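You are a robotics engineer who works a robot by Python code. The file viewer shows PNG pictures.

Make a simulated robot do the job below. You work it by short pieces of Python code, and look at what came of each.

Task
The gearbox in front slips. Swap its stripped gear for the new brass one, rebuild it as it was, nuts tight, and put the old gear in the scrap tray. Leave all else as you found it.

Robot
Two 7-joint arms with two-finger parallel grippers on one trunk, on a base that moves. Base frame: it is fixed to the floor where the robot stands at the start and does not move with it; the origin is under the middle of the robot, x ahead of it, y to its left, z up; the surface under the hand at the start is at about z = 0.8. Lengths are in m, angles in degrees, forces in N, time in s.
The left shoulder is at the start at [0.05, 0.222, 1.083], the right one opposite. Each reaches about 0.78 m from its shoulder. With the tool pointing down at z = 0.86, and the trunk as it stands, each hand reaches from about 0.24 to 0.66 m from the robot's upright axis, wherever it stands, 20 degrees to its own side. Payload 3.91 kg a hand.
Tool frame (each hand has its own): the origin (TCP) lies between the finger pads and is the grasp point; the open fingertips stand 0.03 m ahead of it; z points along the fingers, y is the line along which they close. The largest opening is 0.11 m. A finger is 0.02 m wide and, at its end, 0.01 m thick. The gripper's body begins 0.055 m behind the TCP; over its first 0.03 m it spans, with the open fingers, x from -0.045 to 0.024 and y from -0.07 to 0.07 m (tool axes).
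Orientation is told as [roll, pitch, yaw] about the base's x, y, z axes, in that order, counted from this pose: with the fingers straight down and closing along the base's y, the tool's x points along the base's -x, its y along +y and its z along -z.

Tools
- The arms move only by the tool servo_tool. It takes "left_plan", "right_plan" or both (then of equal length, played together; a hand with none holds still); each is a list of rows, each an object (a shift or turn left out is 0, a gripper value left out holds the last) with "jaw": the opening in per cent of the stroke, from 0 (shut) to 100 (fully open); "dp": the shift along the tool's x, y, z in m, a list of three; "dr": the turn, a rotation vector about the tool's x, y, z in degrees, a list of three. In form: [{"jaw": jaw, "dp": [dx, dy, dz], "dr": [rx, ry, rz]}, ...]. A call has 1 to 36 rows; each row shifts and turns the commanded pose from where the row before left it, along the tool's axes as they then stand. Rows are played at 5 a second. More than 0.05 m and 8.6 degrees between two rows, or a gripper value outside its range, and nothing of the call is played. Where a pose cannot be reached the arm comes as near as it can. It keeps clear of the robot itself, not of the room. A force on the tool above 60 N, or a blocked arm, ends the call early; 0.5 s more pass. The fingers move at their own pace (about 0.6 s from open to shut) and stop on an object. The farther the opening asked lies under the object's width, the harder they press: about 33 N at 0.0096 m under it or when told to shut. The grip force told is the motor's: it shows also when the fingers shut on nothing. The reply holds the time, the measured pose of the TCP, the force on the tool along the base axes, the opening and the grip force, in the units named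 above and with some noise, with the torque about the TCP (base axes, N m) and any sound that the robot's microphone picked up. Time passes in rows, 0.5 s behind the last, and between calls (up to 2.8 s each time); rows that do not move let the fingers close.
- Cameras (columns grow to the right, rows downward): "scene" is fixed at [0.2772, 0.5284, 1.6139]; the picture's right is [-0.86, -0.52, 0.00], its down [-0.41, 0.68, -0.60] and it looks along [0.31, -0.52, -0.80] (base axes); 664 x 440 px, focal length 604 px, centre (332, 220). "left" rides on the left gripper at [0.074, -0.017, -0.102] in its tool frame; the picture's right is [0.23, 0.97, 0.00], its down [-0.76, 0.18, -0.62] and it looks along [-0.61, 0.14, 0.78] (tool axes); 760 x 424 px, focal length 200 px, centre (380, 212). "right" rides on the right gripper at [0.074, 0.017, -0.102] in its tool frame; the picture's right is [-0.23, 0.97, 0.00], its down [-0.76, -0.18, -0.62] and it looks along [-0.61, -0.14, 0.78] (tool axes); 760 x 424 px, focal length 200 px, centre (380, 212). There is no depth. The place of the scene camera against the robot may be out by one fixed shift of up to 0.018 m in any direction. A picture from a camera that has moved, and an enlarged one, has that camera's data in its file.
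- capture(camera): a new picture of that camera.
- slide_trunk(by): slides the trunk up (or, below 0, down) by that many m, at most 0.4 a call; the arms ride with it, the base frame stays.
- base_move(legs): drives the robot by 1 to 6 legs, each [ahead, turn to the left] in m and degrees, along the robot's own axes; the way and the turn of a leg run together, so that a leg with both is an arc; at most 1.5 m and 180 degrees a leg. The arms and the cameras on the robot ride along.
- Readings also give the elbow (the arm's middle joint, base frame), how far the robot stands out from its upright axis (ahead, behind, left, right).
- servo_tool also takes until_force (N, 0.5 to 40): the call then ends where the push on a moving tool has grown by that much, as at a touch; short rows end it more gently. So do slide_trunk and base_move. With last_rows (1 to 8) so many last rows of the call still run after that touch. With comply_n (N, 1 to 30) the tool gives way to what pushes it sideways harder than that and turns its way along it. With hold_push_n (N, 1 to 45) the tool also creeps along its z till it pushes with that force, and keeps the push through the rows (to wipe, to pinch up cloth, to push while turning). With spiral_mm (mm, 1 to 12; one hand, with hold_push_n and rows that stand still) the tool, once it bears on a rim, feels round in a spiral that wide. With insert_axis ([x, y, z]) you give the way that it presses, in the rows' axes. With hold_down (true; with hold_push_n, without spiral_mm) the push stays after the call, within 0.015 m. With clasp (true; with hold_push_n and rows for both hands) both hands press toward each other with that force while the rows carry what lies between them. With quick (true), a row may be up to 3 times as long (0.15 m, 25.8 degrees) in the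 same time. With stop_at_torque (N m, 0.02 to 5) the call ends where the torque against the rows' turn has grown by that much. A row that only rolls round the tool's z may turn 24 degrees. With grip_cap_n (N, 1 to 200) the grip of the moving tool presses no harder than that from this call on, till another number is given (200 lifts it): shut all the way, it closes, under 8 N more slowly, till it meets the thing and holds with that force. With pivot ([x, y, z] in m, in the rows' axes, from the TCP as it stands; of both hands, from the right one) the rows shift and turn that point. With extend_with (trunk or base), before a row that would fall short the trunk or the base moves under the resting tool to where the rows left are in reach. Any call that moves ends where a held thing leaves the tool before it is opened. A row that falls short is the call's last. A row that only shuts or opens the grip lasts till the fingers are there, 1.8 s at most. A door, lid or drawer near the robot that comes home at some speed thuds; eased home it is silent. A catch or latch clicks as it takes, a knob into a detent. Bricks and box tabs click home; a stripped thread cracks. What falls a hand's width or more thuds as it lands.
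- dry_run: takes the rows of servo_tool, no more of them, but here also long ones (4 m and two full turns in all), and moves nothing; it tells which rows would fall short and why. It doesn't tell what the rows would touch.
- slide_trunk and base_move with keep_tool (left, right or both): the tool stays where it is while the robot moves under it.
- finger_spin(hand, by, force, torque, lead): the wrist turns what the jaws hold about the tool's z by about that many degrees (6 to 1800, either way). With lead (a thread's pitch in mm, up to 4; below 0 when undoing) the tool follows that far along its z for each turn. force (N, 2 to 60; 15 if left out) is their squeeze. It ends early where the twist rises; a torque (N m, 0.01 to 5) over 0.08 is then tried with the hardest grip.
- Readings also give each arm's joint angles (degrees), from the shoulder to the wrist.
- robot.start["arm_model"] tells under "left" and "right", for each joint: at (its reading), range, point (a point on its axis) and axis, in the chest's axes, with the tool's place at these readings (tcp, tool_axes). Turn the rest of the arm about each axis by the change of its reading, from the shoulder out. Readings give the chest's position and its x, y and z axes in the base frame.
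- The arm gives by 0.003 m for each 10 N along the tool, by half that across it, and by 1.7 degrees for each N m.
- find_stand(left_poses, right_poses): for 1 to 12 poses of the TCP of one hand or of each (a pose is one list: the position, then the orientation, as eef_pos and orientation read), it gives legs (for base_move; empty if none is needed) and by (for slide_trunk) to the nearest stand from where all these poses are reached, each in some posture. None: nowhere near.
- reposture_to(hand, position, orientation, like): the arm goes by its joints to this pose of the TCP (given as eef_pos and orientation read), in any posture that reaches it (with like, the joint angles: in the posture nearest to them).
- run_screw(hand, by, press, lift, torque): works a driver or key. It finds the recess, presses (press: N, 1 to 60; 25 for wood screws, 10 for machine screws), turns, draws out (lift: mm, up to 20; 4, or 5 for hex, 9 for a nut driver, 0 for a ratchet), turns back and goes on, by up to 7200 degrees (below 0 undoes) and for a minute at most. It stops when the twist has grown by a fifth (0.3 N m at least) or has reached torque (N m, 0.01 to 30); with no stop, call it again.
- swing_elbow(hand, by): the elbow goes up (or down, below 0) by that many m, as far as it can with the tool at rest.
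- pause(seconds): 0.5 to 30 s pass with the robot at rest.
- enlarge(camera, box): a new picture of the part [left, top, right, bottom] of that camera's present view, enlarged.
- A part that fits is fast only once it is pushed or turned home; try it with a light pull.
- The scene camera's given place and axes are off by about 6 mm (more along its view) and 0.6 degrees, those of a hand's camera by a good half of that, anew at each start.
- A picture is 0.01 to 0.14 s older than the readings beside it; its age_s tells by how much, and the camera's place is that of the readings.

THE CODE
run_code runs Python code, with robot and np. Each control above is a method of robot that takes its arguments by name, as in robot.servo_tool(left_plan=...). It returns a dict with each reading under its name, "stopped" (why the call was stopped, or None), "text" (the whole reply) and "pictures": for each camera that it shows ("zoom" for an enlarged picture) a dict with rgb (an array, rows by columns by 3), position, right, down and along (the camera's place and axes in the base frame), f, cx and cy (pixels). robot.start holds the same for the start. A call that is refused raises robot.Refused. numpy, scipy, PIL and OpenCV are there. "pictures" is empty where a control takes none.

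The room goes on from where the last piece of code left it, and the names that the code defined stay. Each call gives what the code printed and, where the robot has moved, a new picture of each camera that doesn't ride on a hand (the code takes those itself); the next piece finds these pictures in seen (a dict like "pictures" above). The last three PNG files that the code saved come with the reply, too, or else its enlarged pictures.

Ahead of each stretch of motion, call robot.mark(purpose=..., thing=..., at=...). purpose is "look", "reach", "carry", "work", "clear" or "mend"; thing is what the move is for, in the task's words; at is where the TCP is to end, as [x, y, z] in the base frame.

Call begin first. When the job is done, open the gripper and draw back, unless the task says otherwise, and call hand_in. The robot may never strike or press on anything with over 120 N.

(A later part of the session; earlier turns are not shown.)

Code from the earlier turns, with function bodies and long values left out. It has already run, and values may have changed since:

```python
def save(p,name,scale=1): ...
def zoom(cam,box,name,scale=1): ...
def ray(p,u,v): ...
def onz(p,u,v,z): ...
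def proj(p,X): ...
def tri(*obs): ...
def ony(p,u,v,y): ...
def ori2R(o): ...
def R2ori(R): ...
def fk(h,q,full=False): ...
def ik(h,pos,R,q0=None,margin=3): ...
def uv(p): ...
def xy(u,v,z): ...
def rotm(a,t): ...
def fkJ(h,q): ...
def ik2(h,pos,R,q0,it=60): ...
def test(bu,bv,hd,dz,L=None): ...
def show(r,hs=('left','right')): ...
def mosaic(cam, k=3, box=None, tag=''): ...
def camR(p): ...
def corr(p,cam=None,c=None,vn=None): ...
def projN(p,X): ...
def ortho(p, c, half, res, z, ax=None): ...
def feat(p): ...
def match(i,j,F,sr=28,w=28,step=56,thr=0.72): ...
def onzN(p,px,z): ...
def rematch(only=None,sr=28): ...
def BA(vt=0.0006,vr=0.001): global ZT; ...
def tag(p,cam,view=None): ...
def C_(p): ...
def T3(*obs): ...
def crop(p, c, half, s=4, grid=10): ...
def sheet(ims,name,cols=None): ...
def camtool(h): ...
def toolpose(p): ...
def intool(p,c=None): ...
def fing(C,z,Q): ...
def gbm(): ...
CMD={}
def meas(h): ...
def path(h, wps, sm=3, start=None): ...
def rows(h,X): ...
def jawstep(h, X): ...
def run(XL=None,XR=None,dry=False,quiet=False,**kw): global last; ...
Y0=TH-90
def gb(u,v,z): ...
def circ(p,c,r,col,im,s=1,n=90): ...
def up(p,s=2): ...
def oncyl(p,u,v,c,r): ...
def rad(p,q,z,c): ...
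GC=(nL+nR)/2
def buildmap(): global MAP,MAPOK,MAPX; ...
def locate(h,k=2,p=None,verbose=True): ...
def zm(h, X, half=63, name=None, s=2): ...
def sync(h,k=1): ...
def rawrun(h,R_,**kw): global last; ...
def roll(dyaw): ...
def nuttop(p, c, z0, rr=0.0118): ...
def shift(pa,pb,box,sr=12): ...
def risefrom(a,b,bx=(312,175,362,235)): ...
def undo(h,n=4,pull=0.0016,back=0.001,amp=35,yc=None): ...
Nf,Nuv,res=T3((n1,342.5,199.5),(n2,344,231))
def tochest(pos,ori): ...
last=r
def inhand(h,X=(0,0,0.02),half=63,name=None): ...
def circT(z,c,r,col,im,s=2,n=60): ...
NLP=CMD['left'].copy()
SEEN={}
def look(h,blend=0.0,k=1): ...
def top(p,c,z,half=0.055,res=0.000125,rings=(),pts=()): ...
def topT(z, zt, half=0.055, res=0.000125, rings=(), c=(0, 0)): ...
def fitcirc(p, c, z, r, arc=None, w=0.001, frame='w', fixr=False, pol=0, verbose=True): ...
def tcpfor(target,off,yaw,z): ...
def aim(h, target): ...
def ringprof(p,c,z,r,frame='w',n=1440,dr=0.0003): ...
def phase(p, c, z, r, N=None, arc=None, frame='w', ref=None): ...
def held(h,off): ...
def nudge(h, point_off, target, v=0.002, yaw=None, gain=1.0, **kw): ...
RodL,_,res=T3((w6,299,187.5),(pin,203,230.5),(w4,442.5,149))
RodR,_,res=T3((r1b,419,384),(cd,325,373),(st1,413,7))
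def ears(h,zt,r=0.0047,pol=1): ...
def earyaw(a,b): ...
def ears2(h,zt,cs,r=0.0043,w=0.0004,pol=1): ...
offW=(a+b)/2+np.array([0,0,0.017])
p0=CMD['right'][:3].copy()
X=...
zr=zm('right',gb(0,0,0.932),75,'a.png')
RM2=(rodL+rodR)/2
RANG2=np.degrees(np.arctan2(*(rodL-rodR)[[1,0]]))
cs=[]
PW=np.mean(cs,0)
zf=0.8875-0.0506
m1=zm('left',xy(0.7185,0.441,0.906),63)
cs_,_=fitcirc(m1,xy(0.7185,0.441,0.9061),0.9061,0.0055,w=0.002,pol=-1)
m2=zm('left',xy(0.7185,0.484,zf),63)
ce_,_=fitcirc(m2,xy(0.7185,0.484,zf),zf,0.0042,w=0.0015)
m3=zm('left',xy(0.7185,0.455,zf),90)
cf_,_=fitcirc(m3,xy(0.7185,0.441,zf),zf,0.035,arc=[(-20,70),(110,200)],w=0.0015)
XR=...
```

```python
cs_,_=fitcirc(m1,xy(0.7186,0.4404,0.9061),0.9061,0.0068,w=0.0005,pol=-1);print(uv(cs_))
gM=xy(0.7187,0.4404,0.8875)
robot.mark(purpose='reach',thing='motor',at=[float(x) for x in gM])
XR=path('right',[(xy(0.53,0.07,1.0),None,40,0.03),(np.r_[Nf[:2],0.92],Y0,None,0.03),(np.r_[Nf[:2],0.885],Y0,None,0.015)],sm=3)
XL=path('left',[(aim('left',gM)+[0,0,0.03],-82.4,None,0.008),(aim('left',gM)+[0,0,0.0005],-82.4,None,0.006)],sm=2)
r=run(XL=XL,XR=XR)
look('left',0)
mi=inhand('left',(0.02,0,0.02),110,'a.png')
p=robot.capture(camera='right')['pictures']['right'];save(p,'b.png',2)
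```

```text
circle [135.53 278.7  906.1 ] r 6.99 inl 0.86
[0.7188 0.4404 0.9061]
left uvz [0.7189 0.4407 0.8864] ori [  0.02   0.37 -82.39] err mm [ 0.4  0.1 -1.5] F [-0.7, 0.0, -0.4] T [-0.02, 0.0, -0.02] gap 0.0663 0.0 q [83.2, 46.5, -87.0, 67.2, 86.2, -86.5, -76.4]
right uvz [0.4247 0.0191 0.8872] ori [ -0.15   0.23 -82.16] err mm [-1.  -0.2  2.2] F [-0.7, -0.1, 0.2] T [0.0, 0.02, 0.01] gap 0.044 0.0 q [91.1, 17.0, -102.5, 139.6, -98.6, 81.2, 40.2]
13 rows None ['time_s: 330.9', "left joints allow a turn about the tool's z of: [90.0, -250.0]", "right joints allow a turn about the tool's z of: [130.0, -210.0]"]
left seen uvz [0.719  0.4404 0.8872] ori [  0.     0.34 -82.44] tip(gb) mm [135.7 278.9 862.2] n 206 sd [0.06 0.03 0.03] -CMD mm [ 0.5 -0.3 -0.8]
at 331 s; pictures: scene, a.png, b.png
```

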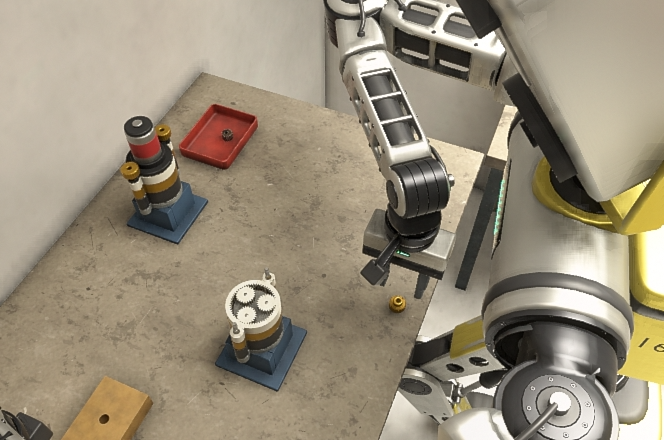

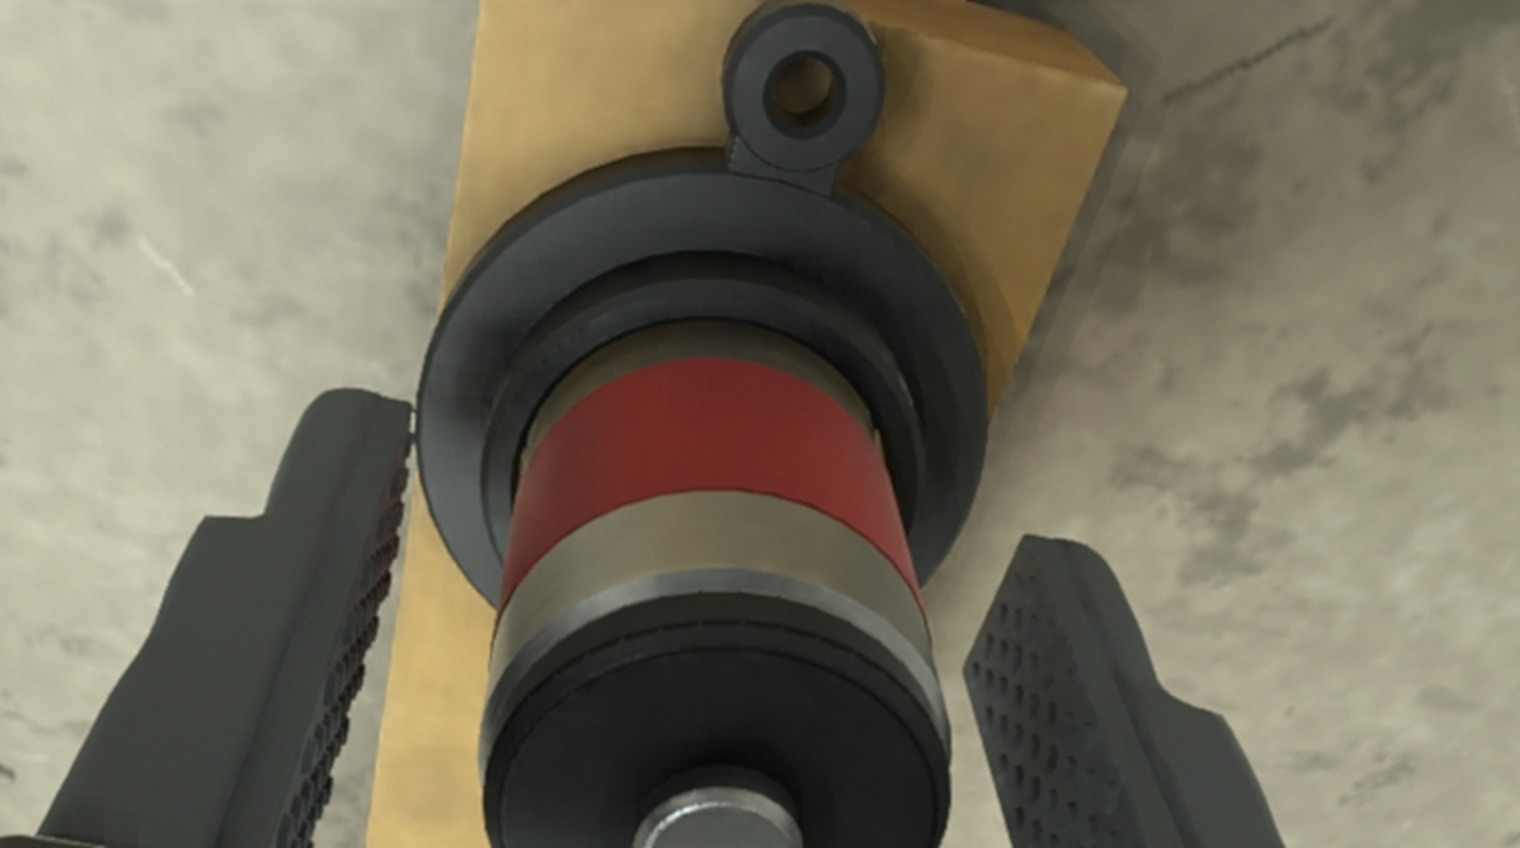

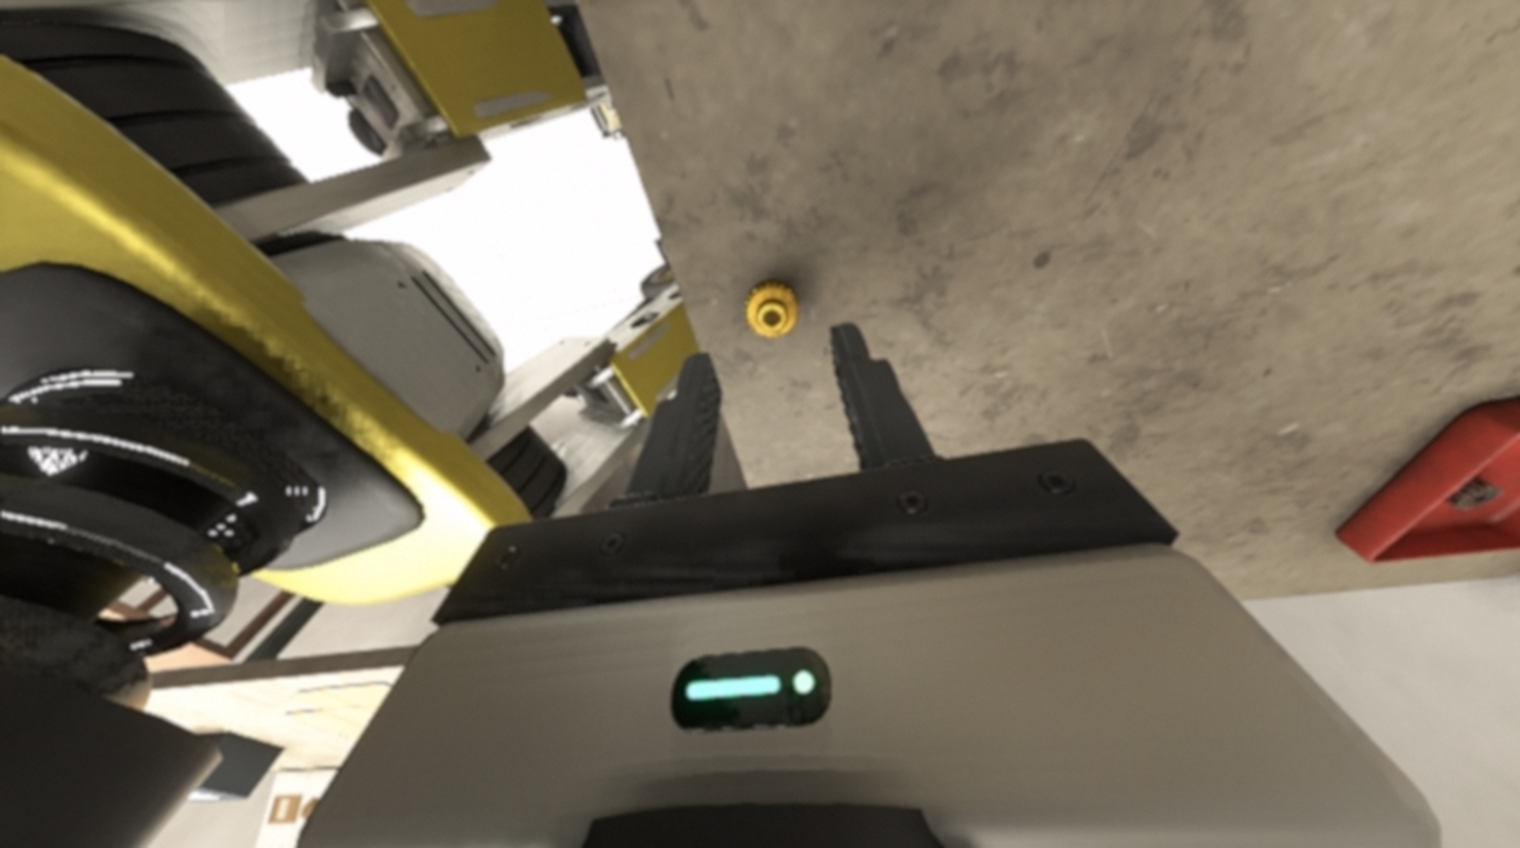

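```python
r=rawrun('left',[{'jaw':0},{}]);assert not r['stopped']
look('left',1.0);MG2=SEEN['left'].copy()
ztM=MG2[2]-zf
e0=inhand('left',(0.043,0,ztM),63);ceA,_=fitcirc(e0,(0.043,0.0005),ztM,0.00435,w=0.0008,frame='t')
robot.mark(purpose='carry',thing='motor',at=[float(x) for x in gb(0.0003,0.0003,0.99)])
r=run(XL=path('left',[(CMD['left'][:3]+[0,0,0.012],None,None,0.004),(CMD['left'][:3]+[0,0,0.03],None,None,0.007)],sm=2));assert not r['stopped']
look('left',0)
e1=inhand('left',(0.043,0,ztM),63);ceB,_=fitcirc(e1,(0.043,0.0005),ztM,0.00435,w=0.0008,frame='t')
mi=inhand('left',(0.02,0,0.02),110,'a.png')
```

```text
left 2 rows None F [0.9, -0.6, 0.4] mean [-0.1, -0.17, 0.07] T [0.02, 0.02, 0.01] gap 0.0414 32.4 ori [0.2, 0.3, -82.3] ['time_s: 331.7']
left seen uvz [0.7189 0.4405 0.8872] ori [ -0.     0.34 -82.43] tip(gb) mm [135.7 278.9 862.2] n 219 sd [0.06 0.03 0.03] -CMD mm [ 0.5 -0.2 -0.7]
circle [42.56  0.61 50.29] r 4.36 inl 1.0
left uvz [0.719  0.4427 0.916 ] ori [ -0.07   0.29 -82.4 ] err mm [ 0.1  2.2 -1.2] F [-0.3, 0.1, -3.9] T [-0.01, 0.0, -0.01] gap 0.0414 33.0 q [86.0, 46.9, -85.6, 67.8, 86.7, -90.4, -76.4]
7 rows None ['time_s: 333.4', "left joints allow a turn about the tool's z of: [90.0, -250.0]"]
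left seen uvz [0.719  0.4416 0.9177] ori [ -0.04   0.31 -82.43] tip(gb) mm [135.7 280.  892.7] n 249 sd [0.06 0.04 0.03] -CMD mm [0.1 1.1 0.5]
circle [42.57  0.61 50.29] r 4.35 inl 1.0
at 333 s; pictures: scene, a.png
```

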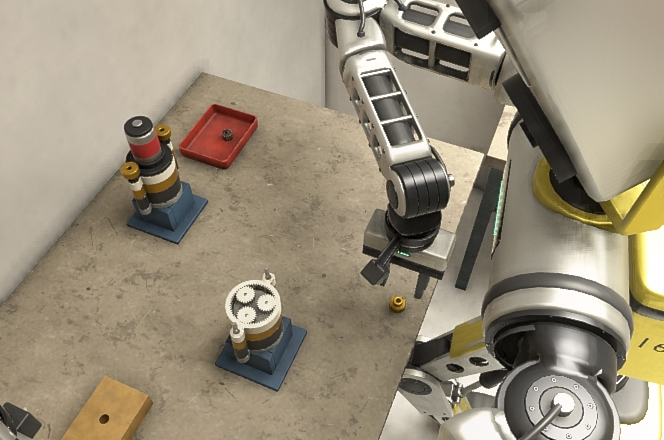

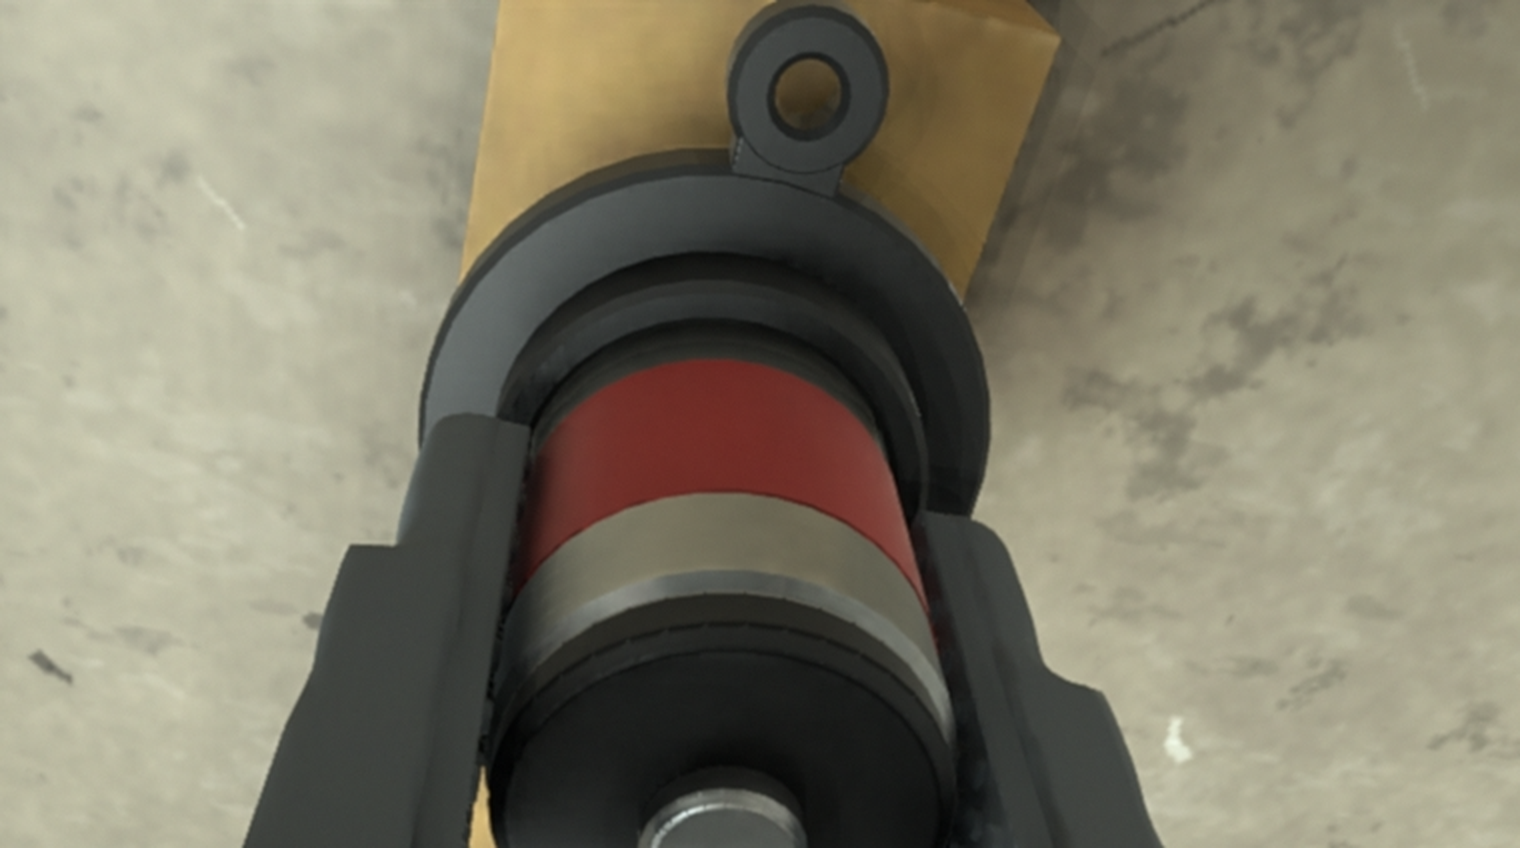

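```python
fl=inhand('left',(0.02,0,ztM),90)
c_,r_=fitcirc(fl,(-0.0003,0.0001),ztM,0.0342,arc=[(20,75),(285,345)],w=0.001,frame='t',pol=-1)
topT(fl,ztM,0.055,0.000125,rings=((r_,c_[0],c_[1]),)).save('e.png')
offM=np.array([-0.00033,0.00017,ztM+0.007])
yM=RANG2-180+np.degrees(np.arctan2(0.61-0.17,42.9));print(yM)
oriM=[0.0,0.34,yM]
pM=RM2.copy();pM[2]=0.9518+0.008;pM=pM-ori2R(oriM)@offM;print(uv(pM-GC))
XL=path('left',[(xy(0.715,0.43,0.96),None,None,0.012),(xy(0.68,0.36,1.03),None,None,0.02),(xy(0.63,0.26,1.048),None,None,0.022),(pM+[0,0,0.026],oriM,None,0.02),(pM,oriM,None,0.008)],sm=3)
for x in XL:print(uv(x[:3]-GC))
run(XL=XL,dry=True)
```

```text
circle [ 0.07 -0.16 50.29] r 33.27 inl 0.71
-82.24200175858404
[0.0002 0.0001 1.0171]
[0.1353 0.2778 0.921 ]
[0.1346 0.276  0.9287]
[0.1336 0.2732 0.9402]
[0.132  0.2694 0.9518]
[0.1286 0.2622 0.9641]
[0.1233 0.2515 0.9769]
[0.1167 0.2383 0.9901]
[0.1101 0.2251 1.0033]
[0.1035 0.2119 1.0165]
[0.0959 0.1967 1.0265]
[0.0874 0.1795 1.0333]
[0.0778 0.1603 1.0368]
[0.0681 0.1411 1.0403]
[0.0585 0.1219 1.0438]
[0.0492 0.103  1.0461]
[0.0403 0.0845 1.047 ]
[0.0317 0.0666 1.0464]
[0.0232 0.0487 1.0455]
[0.0148 0.0308 1.0446]
[0.0071 0.0146 1.0431]
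[0.0022 0.0044 1.0392]
[0.0002 0.0001 1.0329]
[0.0002 0.0001 1.025 ]
[0.0002 0.0001 1.0197]
[0.0002 0.0001 1.0171]
25 rows: every row is in reach
at 333 s; pictures: scene, e.png
```

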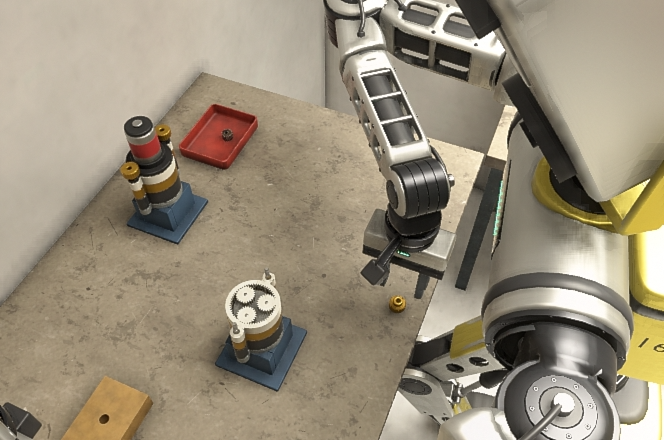

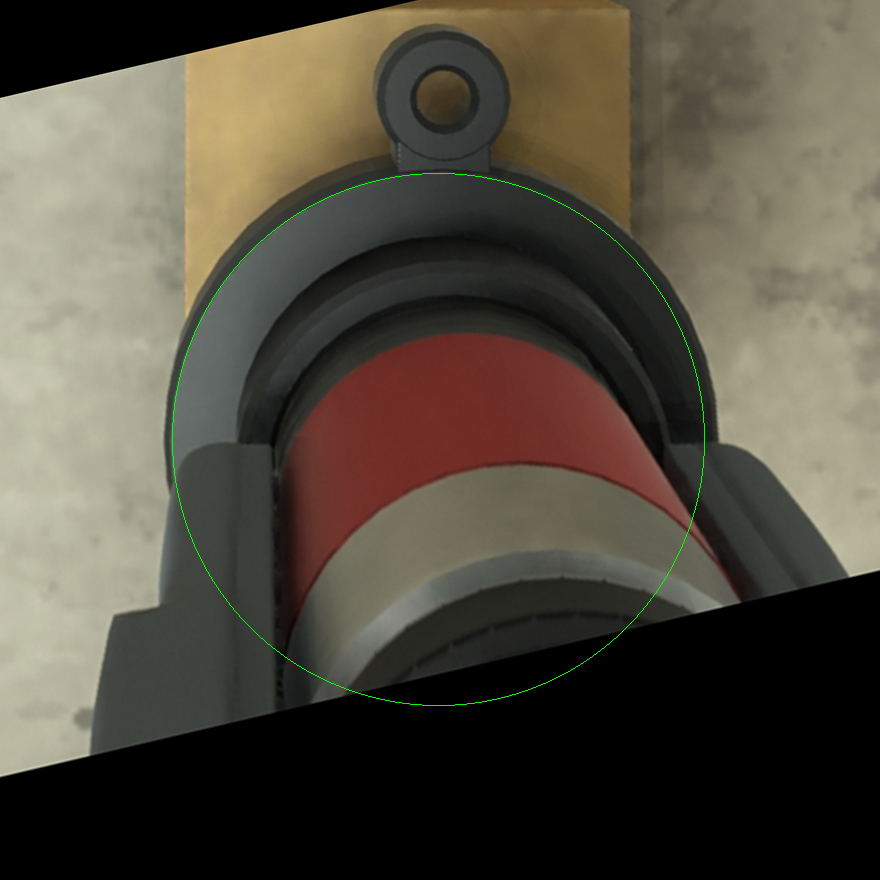

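```python
r=run(XL=XL)
look('left',0)
print(uv(held('left',offM)-GC)*1e3, uv(RM2-GC)*1e3)
e1=inhand('left',(0.043,0,ztM),63,'a.png');ceB,_=fitcirc(e1,(0.043,0.0005),ztM,0.00435,w=0.0008,frame='t')
z2=zm('scene',gb(0,0,0.96),60,'b.png')
```

```text
left uvz [0.5862 0.1605 1.0182] ori [ -0.06   0.32 -82.44] err mm [ 2.8 -1.3  1.1] F [0.3, -0.2, -3.8] T [0.01, 0.0, 0.0] gap 0.0414 33.1 q [97.8, 30.9, -81.9, 110.4, 100.5, -99.2, -16.3]
25 rows None ['time_s: 338.7', "left joints allow a turn about the tool's z of: [150.0, -190.0]"]
left seen uvz [0.5857 0.1622 1.0185] ori [ -0.05   0.37 -82.43] tip(gb) mm [  2.4   0.6 993.5] n 322 sd [0.06 0.08 0.04] -CMD mm [2.3 0.4 1.4]
[  2.5763   0.5089 961.2028] [  0.3698   0.1162 951.8   ]
circle [42.54  0.6  50.29] r 4.35 inl 1.0
at 339 s; pictures: scene, a.png, b.png
```

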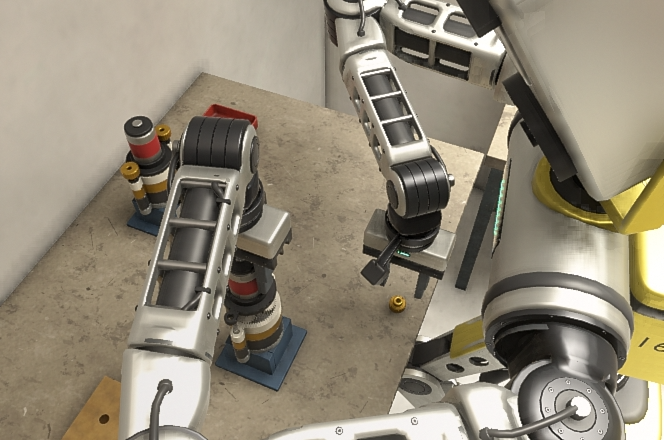

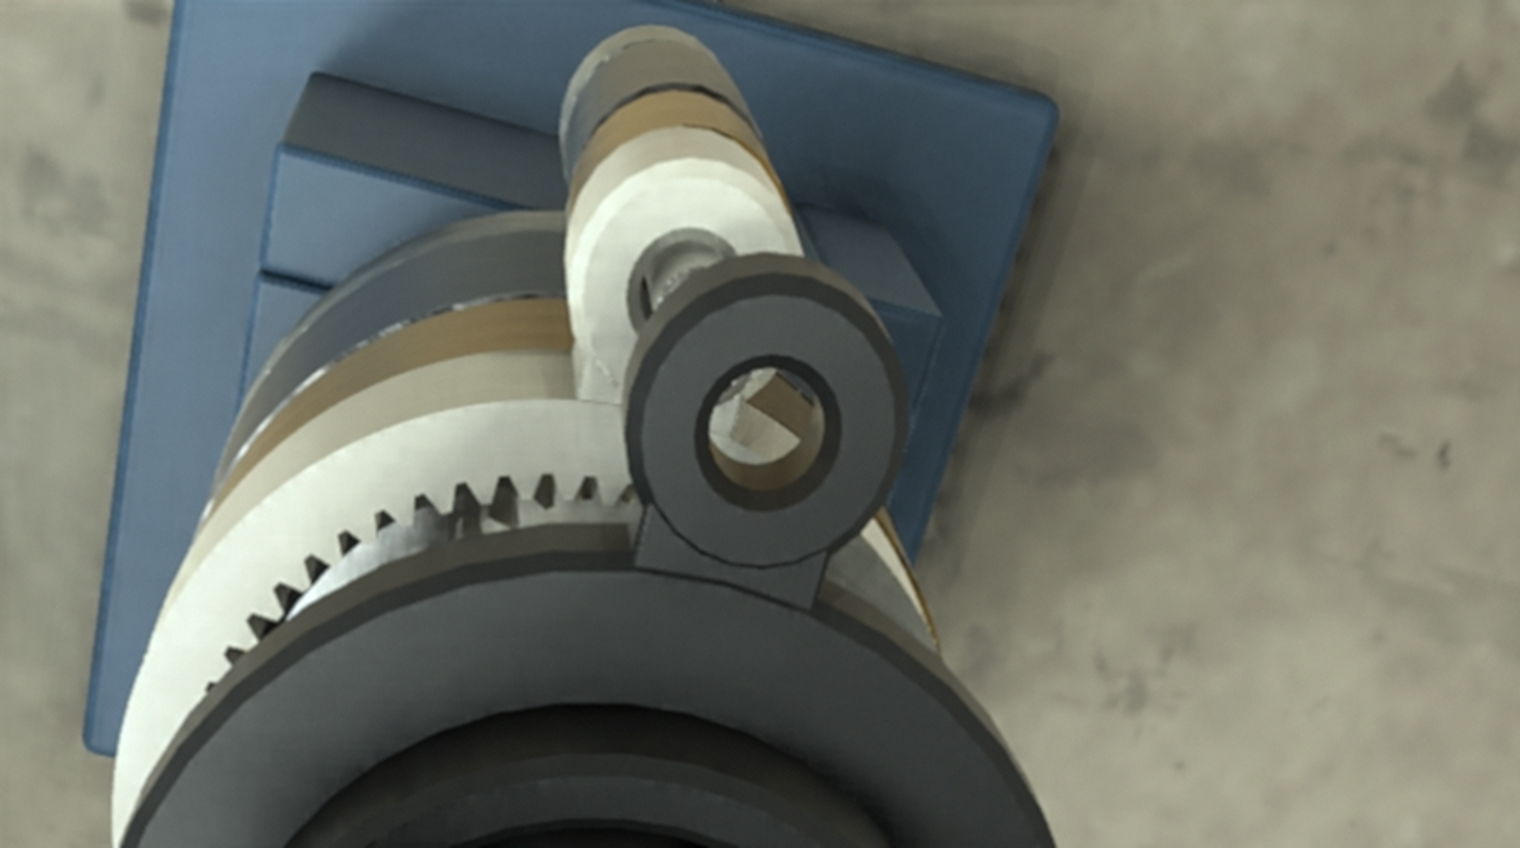

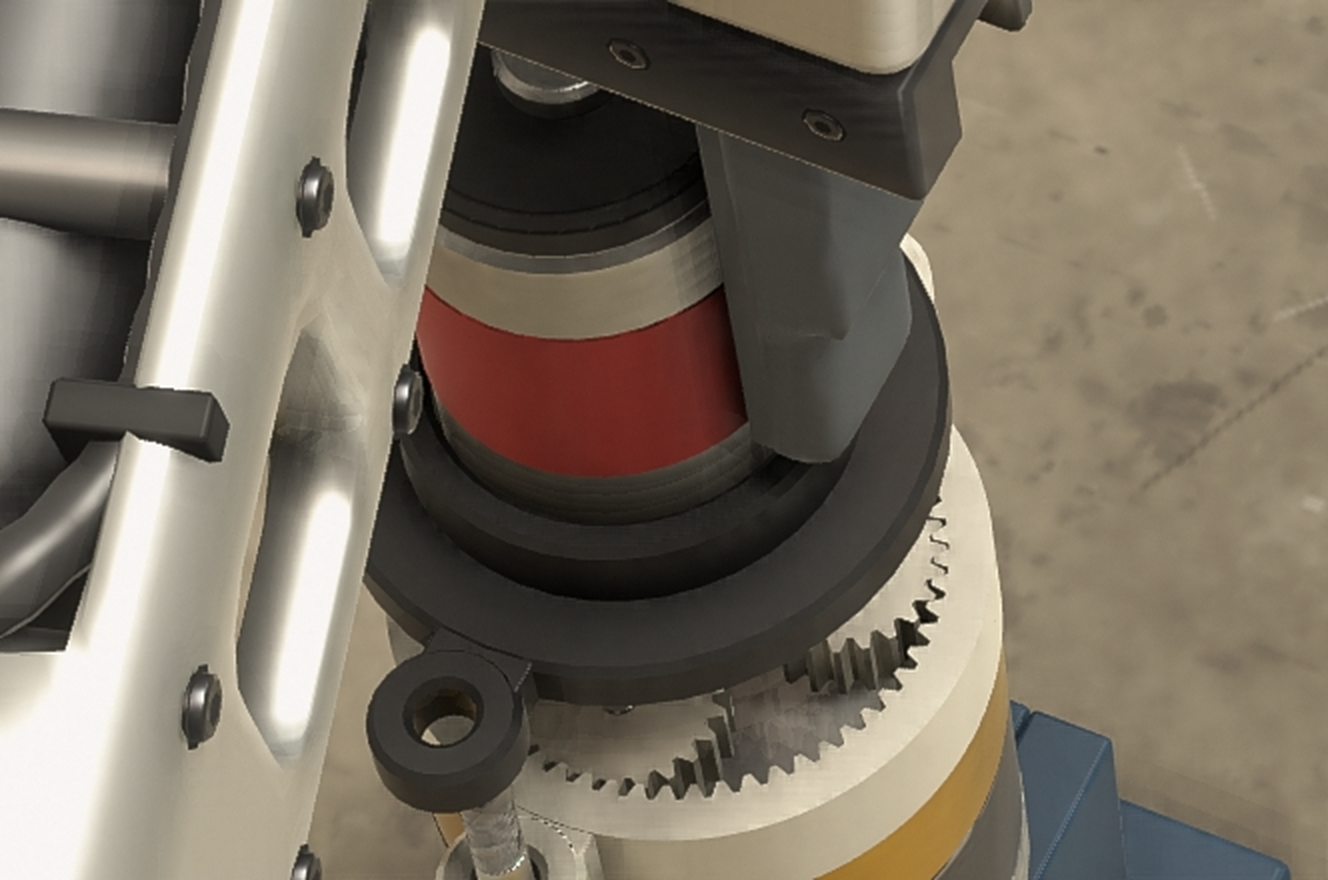

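```python
P=gb(0.0005,0.0432,0.9325)
zz=zm('left',P,63);cL_,_=fitcirc(zz,P,0.9325,0.0043,arc=[(80,220)],w=0.0007,pol=1,fixr=True)
cL2,_=fitcirc(zz,gb(0,0.0003,0.9325),0.9325,0.03481,arc=[(110,160)],w=0.0007,pol=-1,fixr=True)
top(zz,cL_,0.9325,0.015,0.00004,rings=(0.0043,)).save('e.png')
def nudge2(h,off,target,ori,v=0.002,**kw):
    # like nudge, with a whole orientation as the aim
    o=CMD[h][3:]+(np.array(ori)-SEEN[h][3:]);d=(np.array(target)-ori2R(ori)@np.array(off))-SEEN[h][:3]
    r=run(**{'X'+h[0].upper():path(h,[(CMD[h][:3]+d,o,None,v)],sm=1)},**kw);look(h,1.0 if r['stopped'] else 0)
    print('  held point',np.round(uv(held(h,off)-GC)*1e3,2),'wanted',np.round(uv(np.array(target)-GC)*1e3,2));return r
T=gb(0.0004,0.0002,0.9538)
r=nudge2('left',offM,T,oriM,v=0.002,until_force=4)
e1=inhand('left',(0.043,0,ztM),63,'a.png')
z2=zm('scene',gb(0,0.02,0.95),40,'b.png')
```

```text
circle [  0.37  43.15 932.5 ] r 4.3 inl 1.0
circle [ -0.08   0.38 932.5 ] r 34.81 inl 0.96
left uvz [0.5849 0.1598 1.009 ] ori [ -0.07   0.33 -81.83] err mm [ 3.6 -1.7 -0.7] F [1.0, 0.5, -3.3] T [0.02, 0.01, -0.03] gap 0.0414 33.2 q [96.9, 31.2, -82.3, 111.3, 99.7, -98.5, -15.4]
4 rows None ['time_s: 339.8', "left joints allow a turn about the tool's z of: [150.0, -190.0]"]
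left seen uvz [0.5835 0.1622 1.0107] ori [ -0.05   0.32 -81.92] tip(gb) mm [  0.2   0.6 985.7] n 317 sd [0.05 0.07 0.04] -CMD mm [2.2 0.6 1. ]
  held point [  0.34   0.46 953.39] wanted [  0.4   0.2 953.8]
at 340 s; pictures: scene, e.png, a.png, b.png
```

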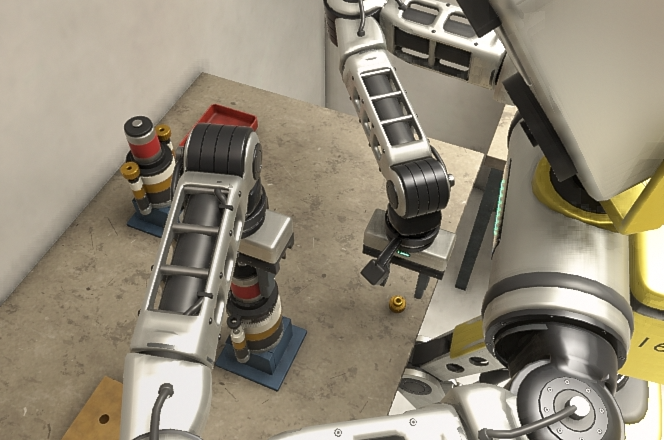

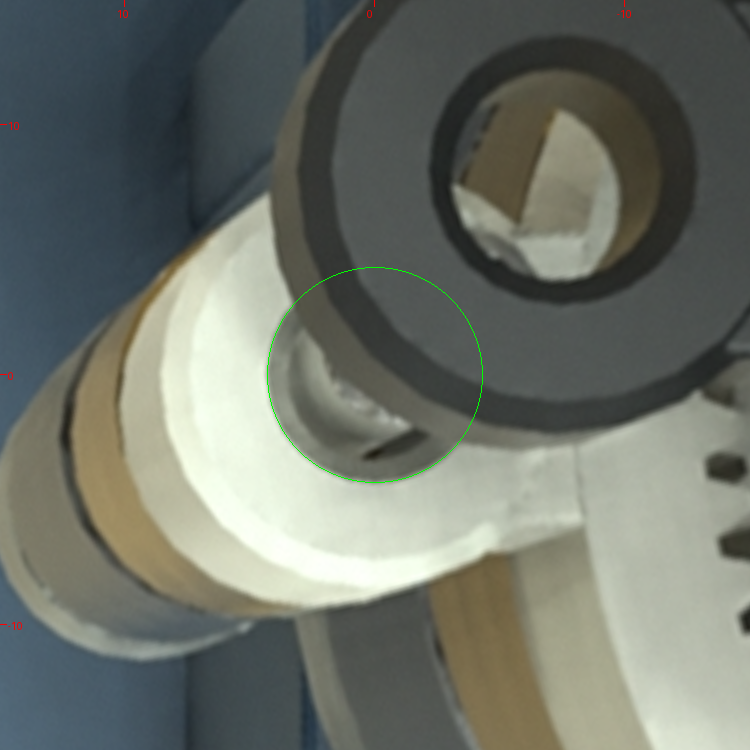

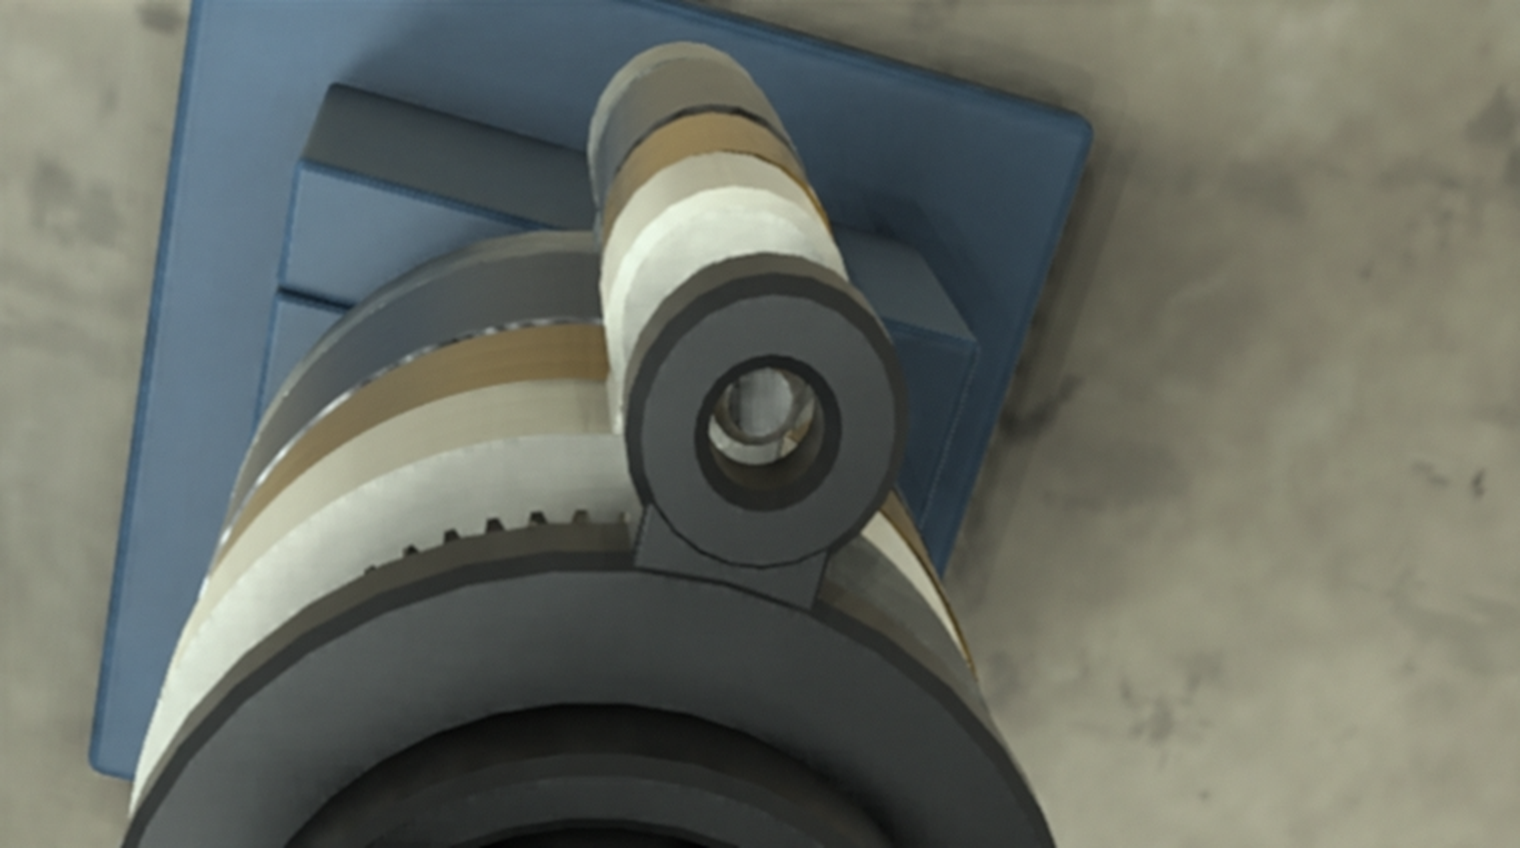

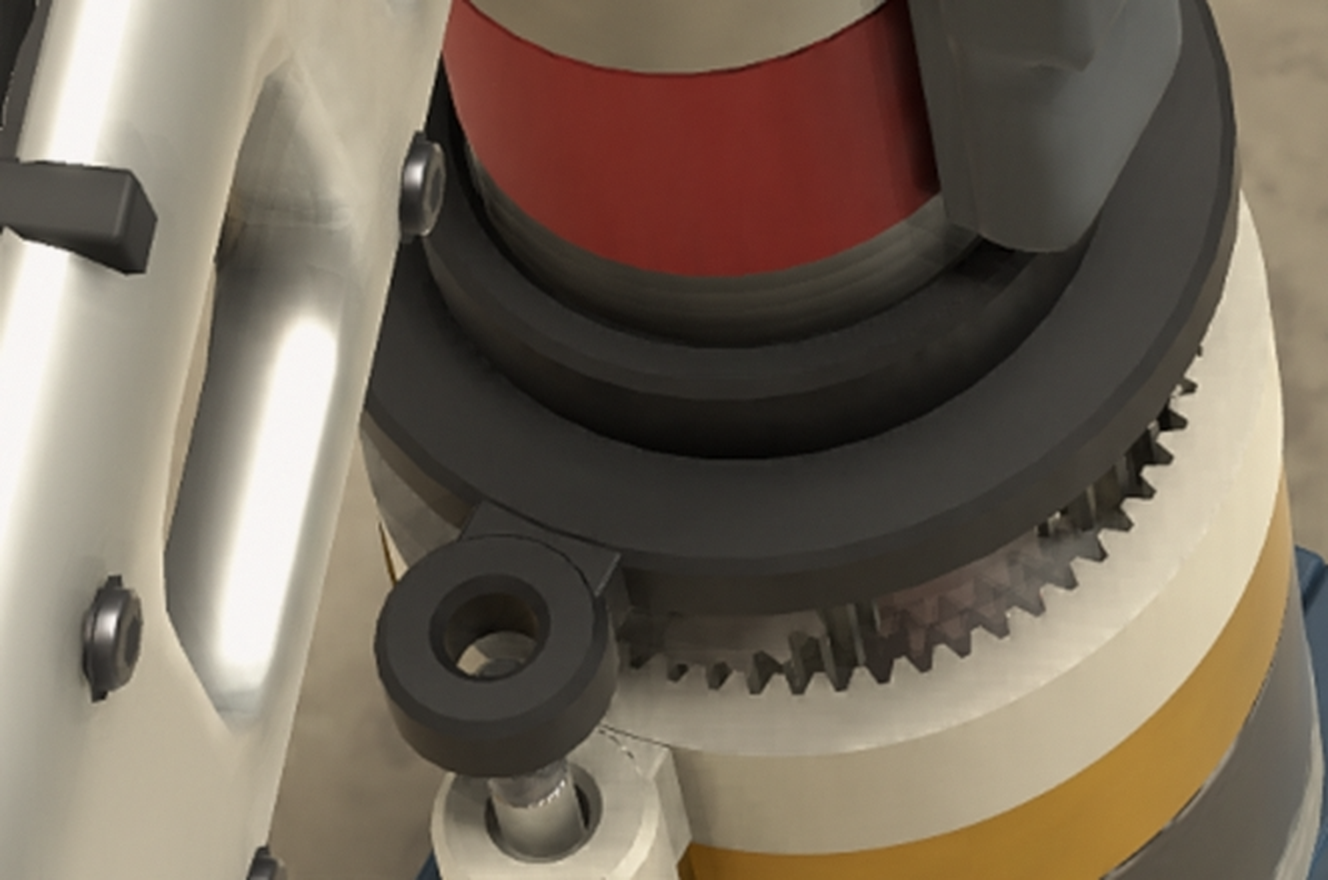

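```python
r=nudge2('left',offM,gb(0.0003,0.0003,0.9455),oriM,v=0.0016,until_force=4)
if not r['stopped']:
    r=nudge2('left',offM,gb(0.0003,0.0004,0.9312),oriM,v=0.0016,until_force=7)
e1=inhand('left',(0.043,0,ztM),63,'a.png')
z2=zm('scene',gb(0,0.0,0.94),60,'b.png')
```

```text
left uvz [0.5833 0.159  1.0014] ori [ -0.11   0.3  -82.32] err mm [ 2.1 -2.3 -0.4] F [-0.2, 1.6, -3.6] T [0.02, 0.0, 0.02] gap 0.0414 32.9 q [96.0, 31.3, -82.8, 111.7, 98.6, -97.8, -15.8]
5 rows None ['time_s: 341.3', "left joints allow a turn about the tool's z of: [150.0, -190.0]"]
left seen uvz [0.5833 0.1618 1.0028] ori [ -0.06   0.3  -82.43] tip(gb) mm [ -0.    0.2 977.8] n 318 sd [0.05 0.07 0.04] -CMD mm [2.1 0.5 1. ]
  held point [  0.13   0.08 945.49] wanted [  0.3   0.3 945.5]
left uvz [0.5849 0.1605 0.9889] ori [ -0.04   0.31 -82.03] err mm [ 3.6 -1.1  1.4] F [1.4, -0.3, -0.6] T [0.06, 0.04, -0.09] gap 0.0414 32.9 q [94.6, 31.6, -83.7, 112.4, 96.8, -96.7, -15.4]
9 rows None ['time_s: 343.6', "left joints allow a turn about the tool's z of: [150.0, -190.0]"]
left seen uvz [0.5832 0.1624 0.9897] ori [  0.04   0.31 -82.12] tip(gb) mm [  0.    0.8 964.7] n 306 sd [0.05 0.07 0.04] -CMD mm [2.  0.8 2.2]
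  held point [  0.2    0.67 932.41] wanted [  0.3   0.4 931.2]
at 344 s; pictures: scene, a.png, b.png
```

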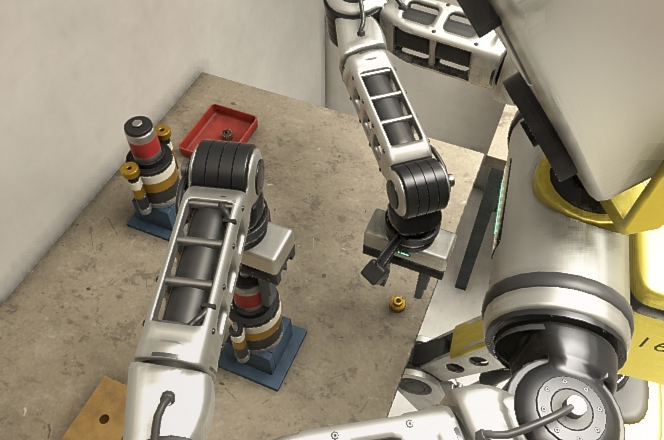

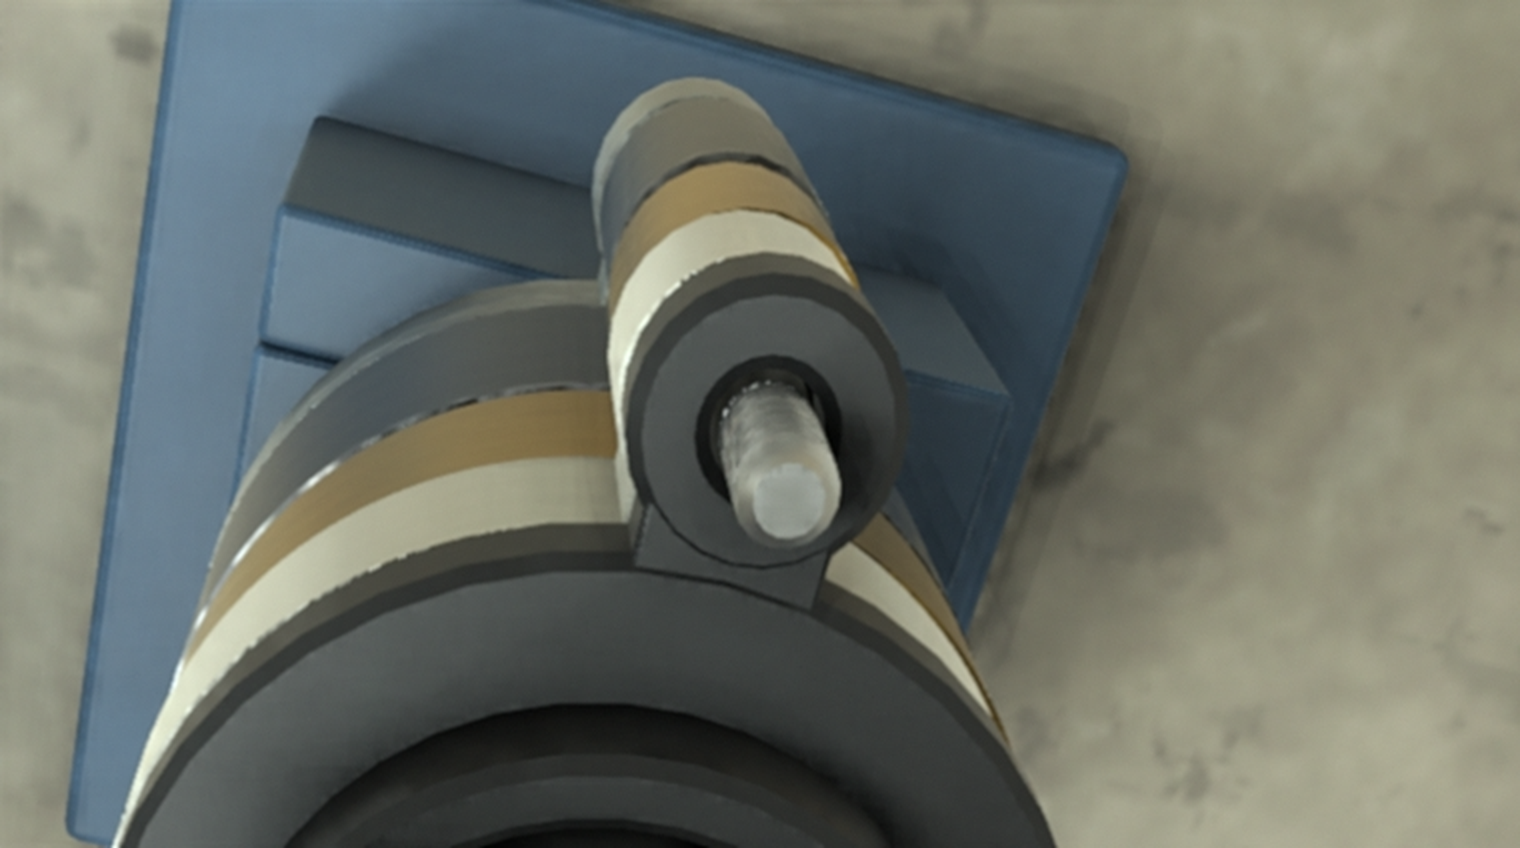

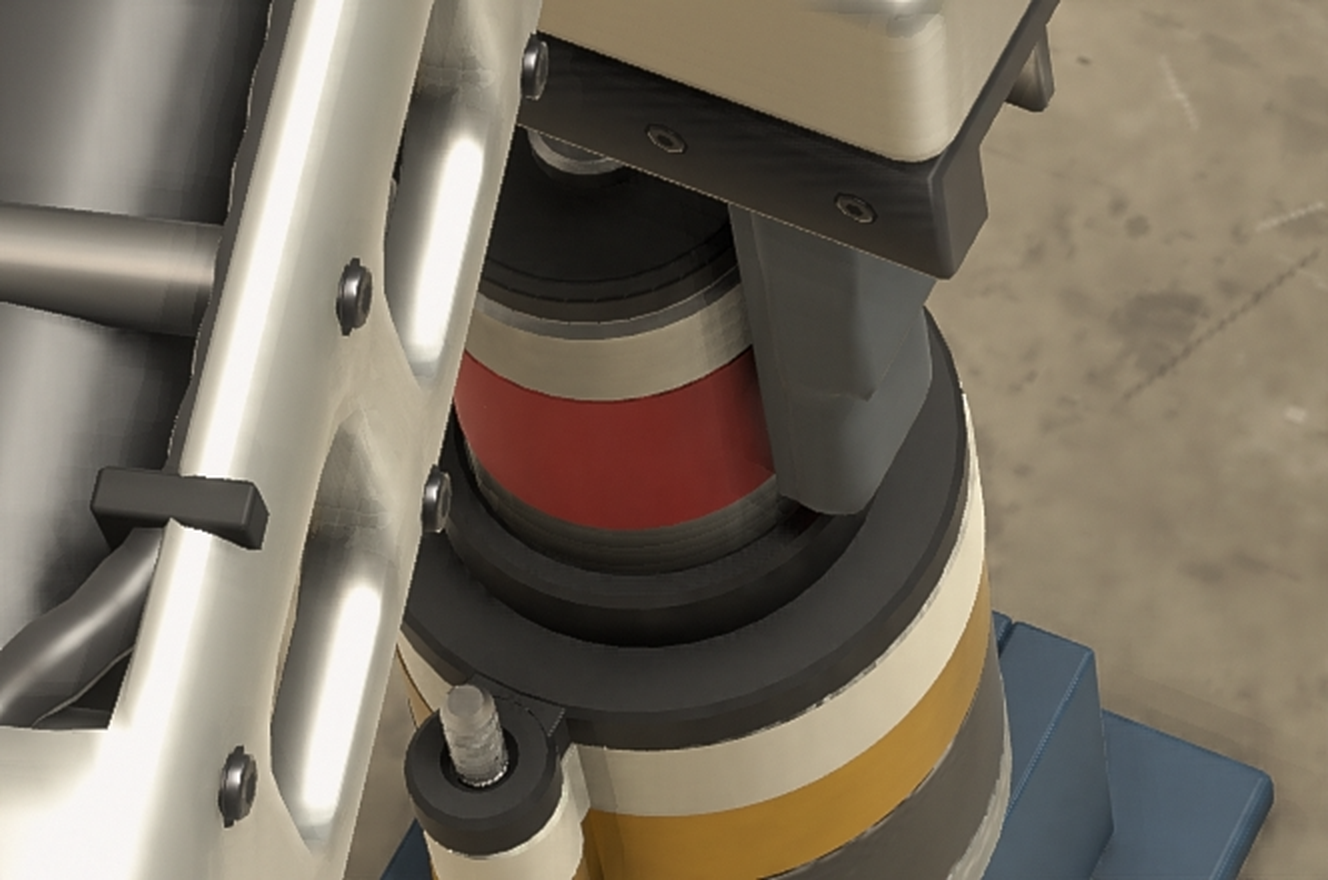

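```python
_js=jawstep
def runx(XL=None,XR=None,**kw):
    # as run, with the jaw column taken as it stands
    global jawstep
    jawstep=lambda h,X:X
    try:return run(XL=XL,XR=XR,**kw)
    finally:jawstep=_js
sync('left');p0=CMD['left'][:3].copy()
robot.mark(purpose='clear',thing='motor',at=[float(x) for x in gb(0,0.07,1.015)])
hov=np.r_[NLP[:2],0.875]
X1=np.vstack([path('left',[(None,None,56,1)],sm=1)]*2+[path('left',[(p0+[0,0,0.015],Y0,None,0.008),(gb(0,0.05,1.02),Y0,None,0.018),(gb(-0.02,0.10,1.0),Y0,None,0.025),(hov+[0,0,0.03],Y0,None,0.025),(hov,Y0,None,0.012)],sm=3)])
X1[:,6]=np.where(np.array([uv(x[:3]-GC)[1] for x in X1])>0.07,36,56)
for x in X1:print(uv(x[:3]-GC),x[6])
r=runx(XL=X1)
look('left',1.0)
zn=zm('left',np.r_[NLP[:2],0.8167],50,'a.png')
z2=zm('scene',gb(0,0.0,0.94),60,'b.png')
```

```text
left seen uvz [0.5832 0.1624 0.9897] ori [  0.04   0.31 -82.12] tip(gb) mm [ -0.    0.8 964.7] n 311 sd [0.05 0.07 0.04] -CMD mm [2.  0.8 2.2]
[-0.      0.0007  0.9897] 56.0
[-0.      0.0007  0.9897] 56.0
[-0.      0.0007  0.9922] 56.0
[-0.      0.0008  0.9973] 56.0
[-0.      0.0065  1.004 ] 56.0
[-0.      0.0175  1.0099] 56.0
[-0.      0.0339  1.0149] 56.0
[-0.0028  0.0517  1.0155] 56.0
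[-0.0084  0.071   1.0116] 36.0
[-0.0172  0.0895  1.0011] 36.0
[-0.0268  0.1041  0.9871] 36.0
[-0.0372  0.1149  0.9694] 36.0
[-0.0479  0.1242  0.9503] 36.0
[-0.0586  0.1335  0.9312] 36.0
[-0.0671  0.1408  0.9137] 36.0
[-0.072   0.1451  0.8988] 36.0
[-0.0734  0.1462  0.8864] 36.0
[-0.0734  0.1462  0.8788] 36.0
[-0.0734  0.1462  0.875 ] 36.0
left uvz [0.5085 0.307  0.8718] ori [ -0.24  -0.28 -82.19] err mm [-1.4 -0.9 -3.2] F [-0.9, 0.4, -0.4] T [-0.03, 0.0, 0.0] gap 0.0398 0.0 q [78.4, 67.1, -90.5, 131.7, 79.4, -84.4, -31.7]
19 rows None ['time_s: 348.4', "left joints allow a turn about the tool's z of: [140.0, -200.0]"]
left seen uvz [0.5088 0.3076 0.8736] ori [ -0.17  -0.32 -82.13] tip(gb) mm [-74.5 145.7 848.6] n 178 sd [0.03 0.06 0.05] -CMD mm [-1.1 -0.3 -1.4]
at 348 s; pictures: scene, a.png, b.png
```

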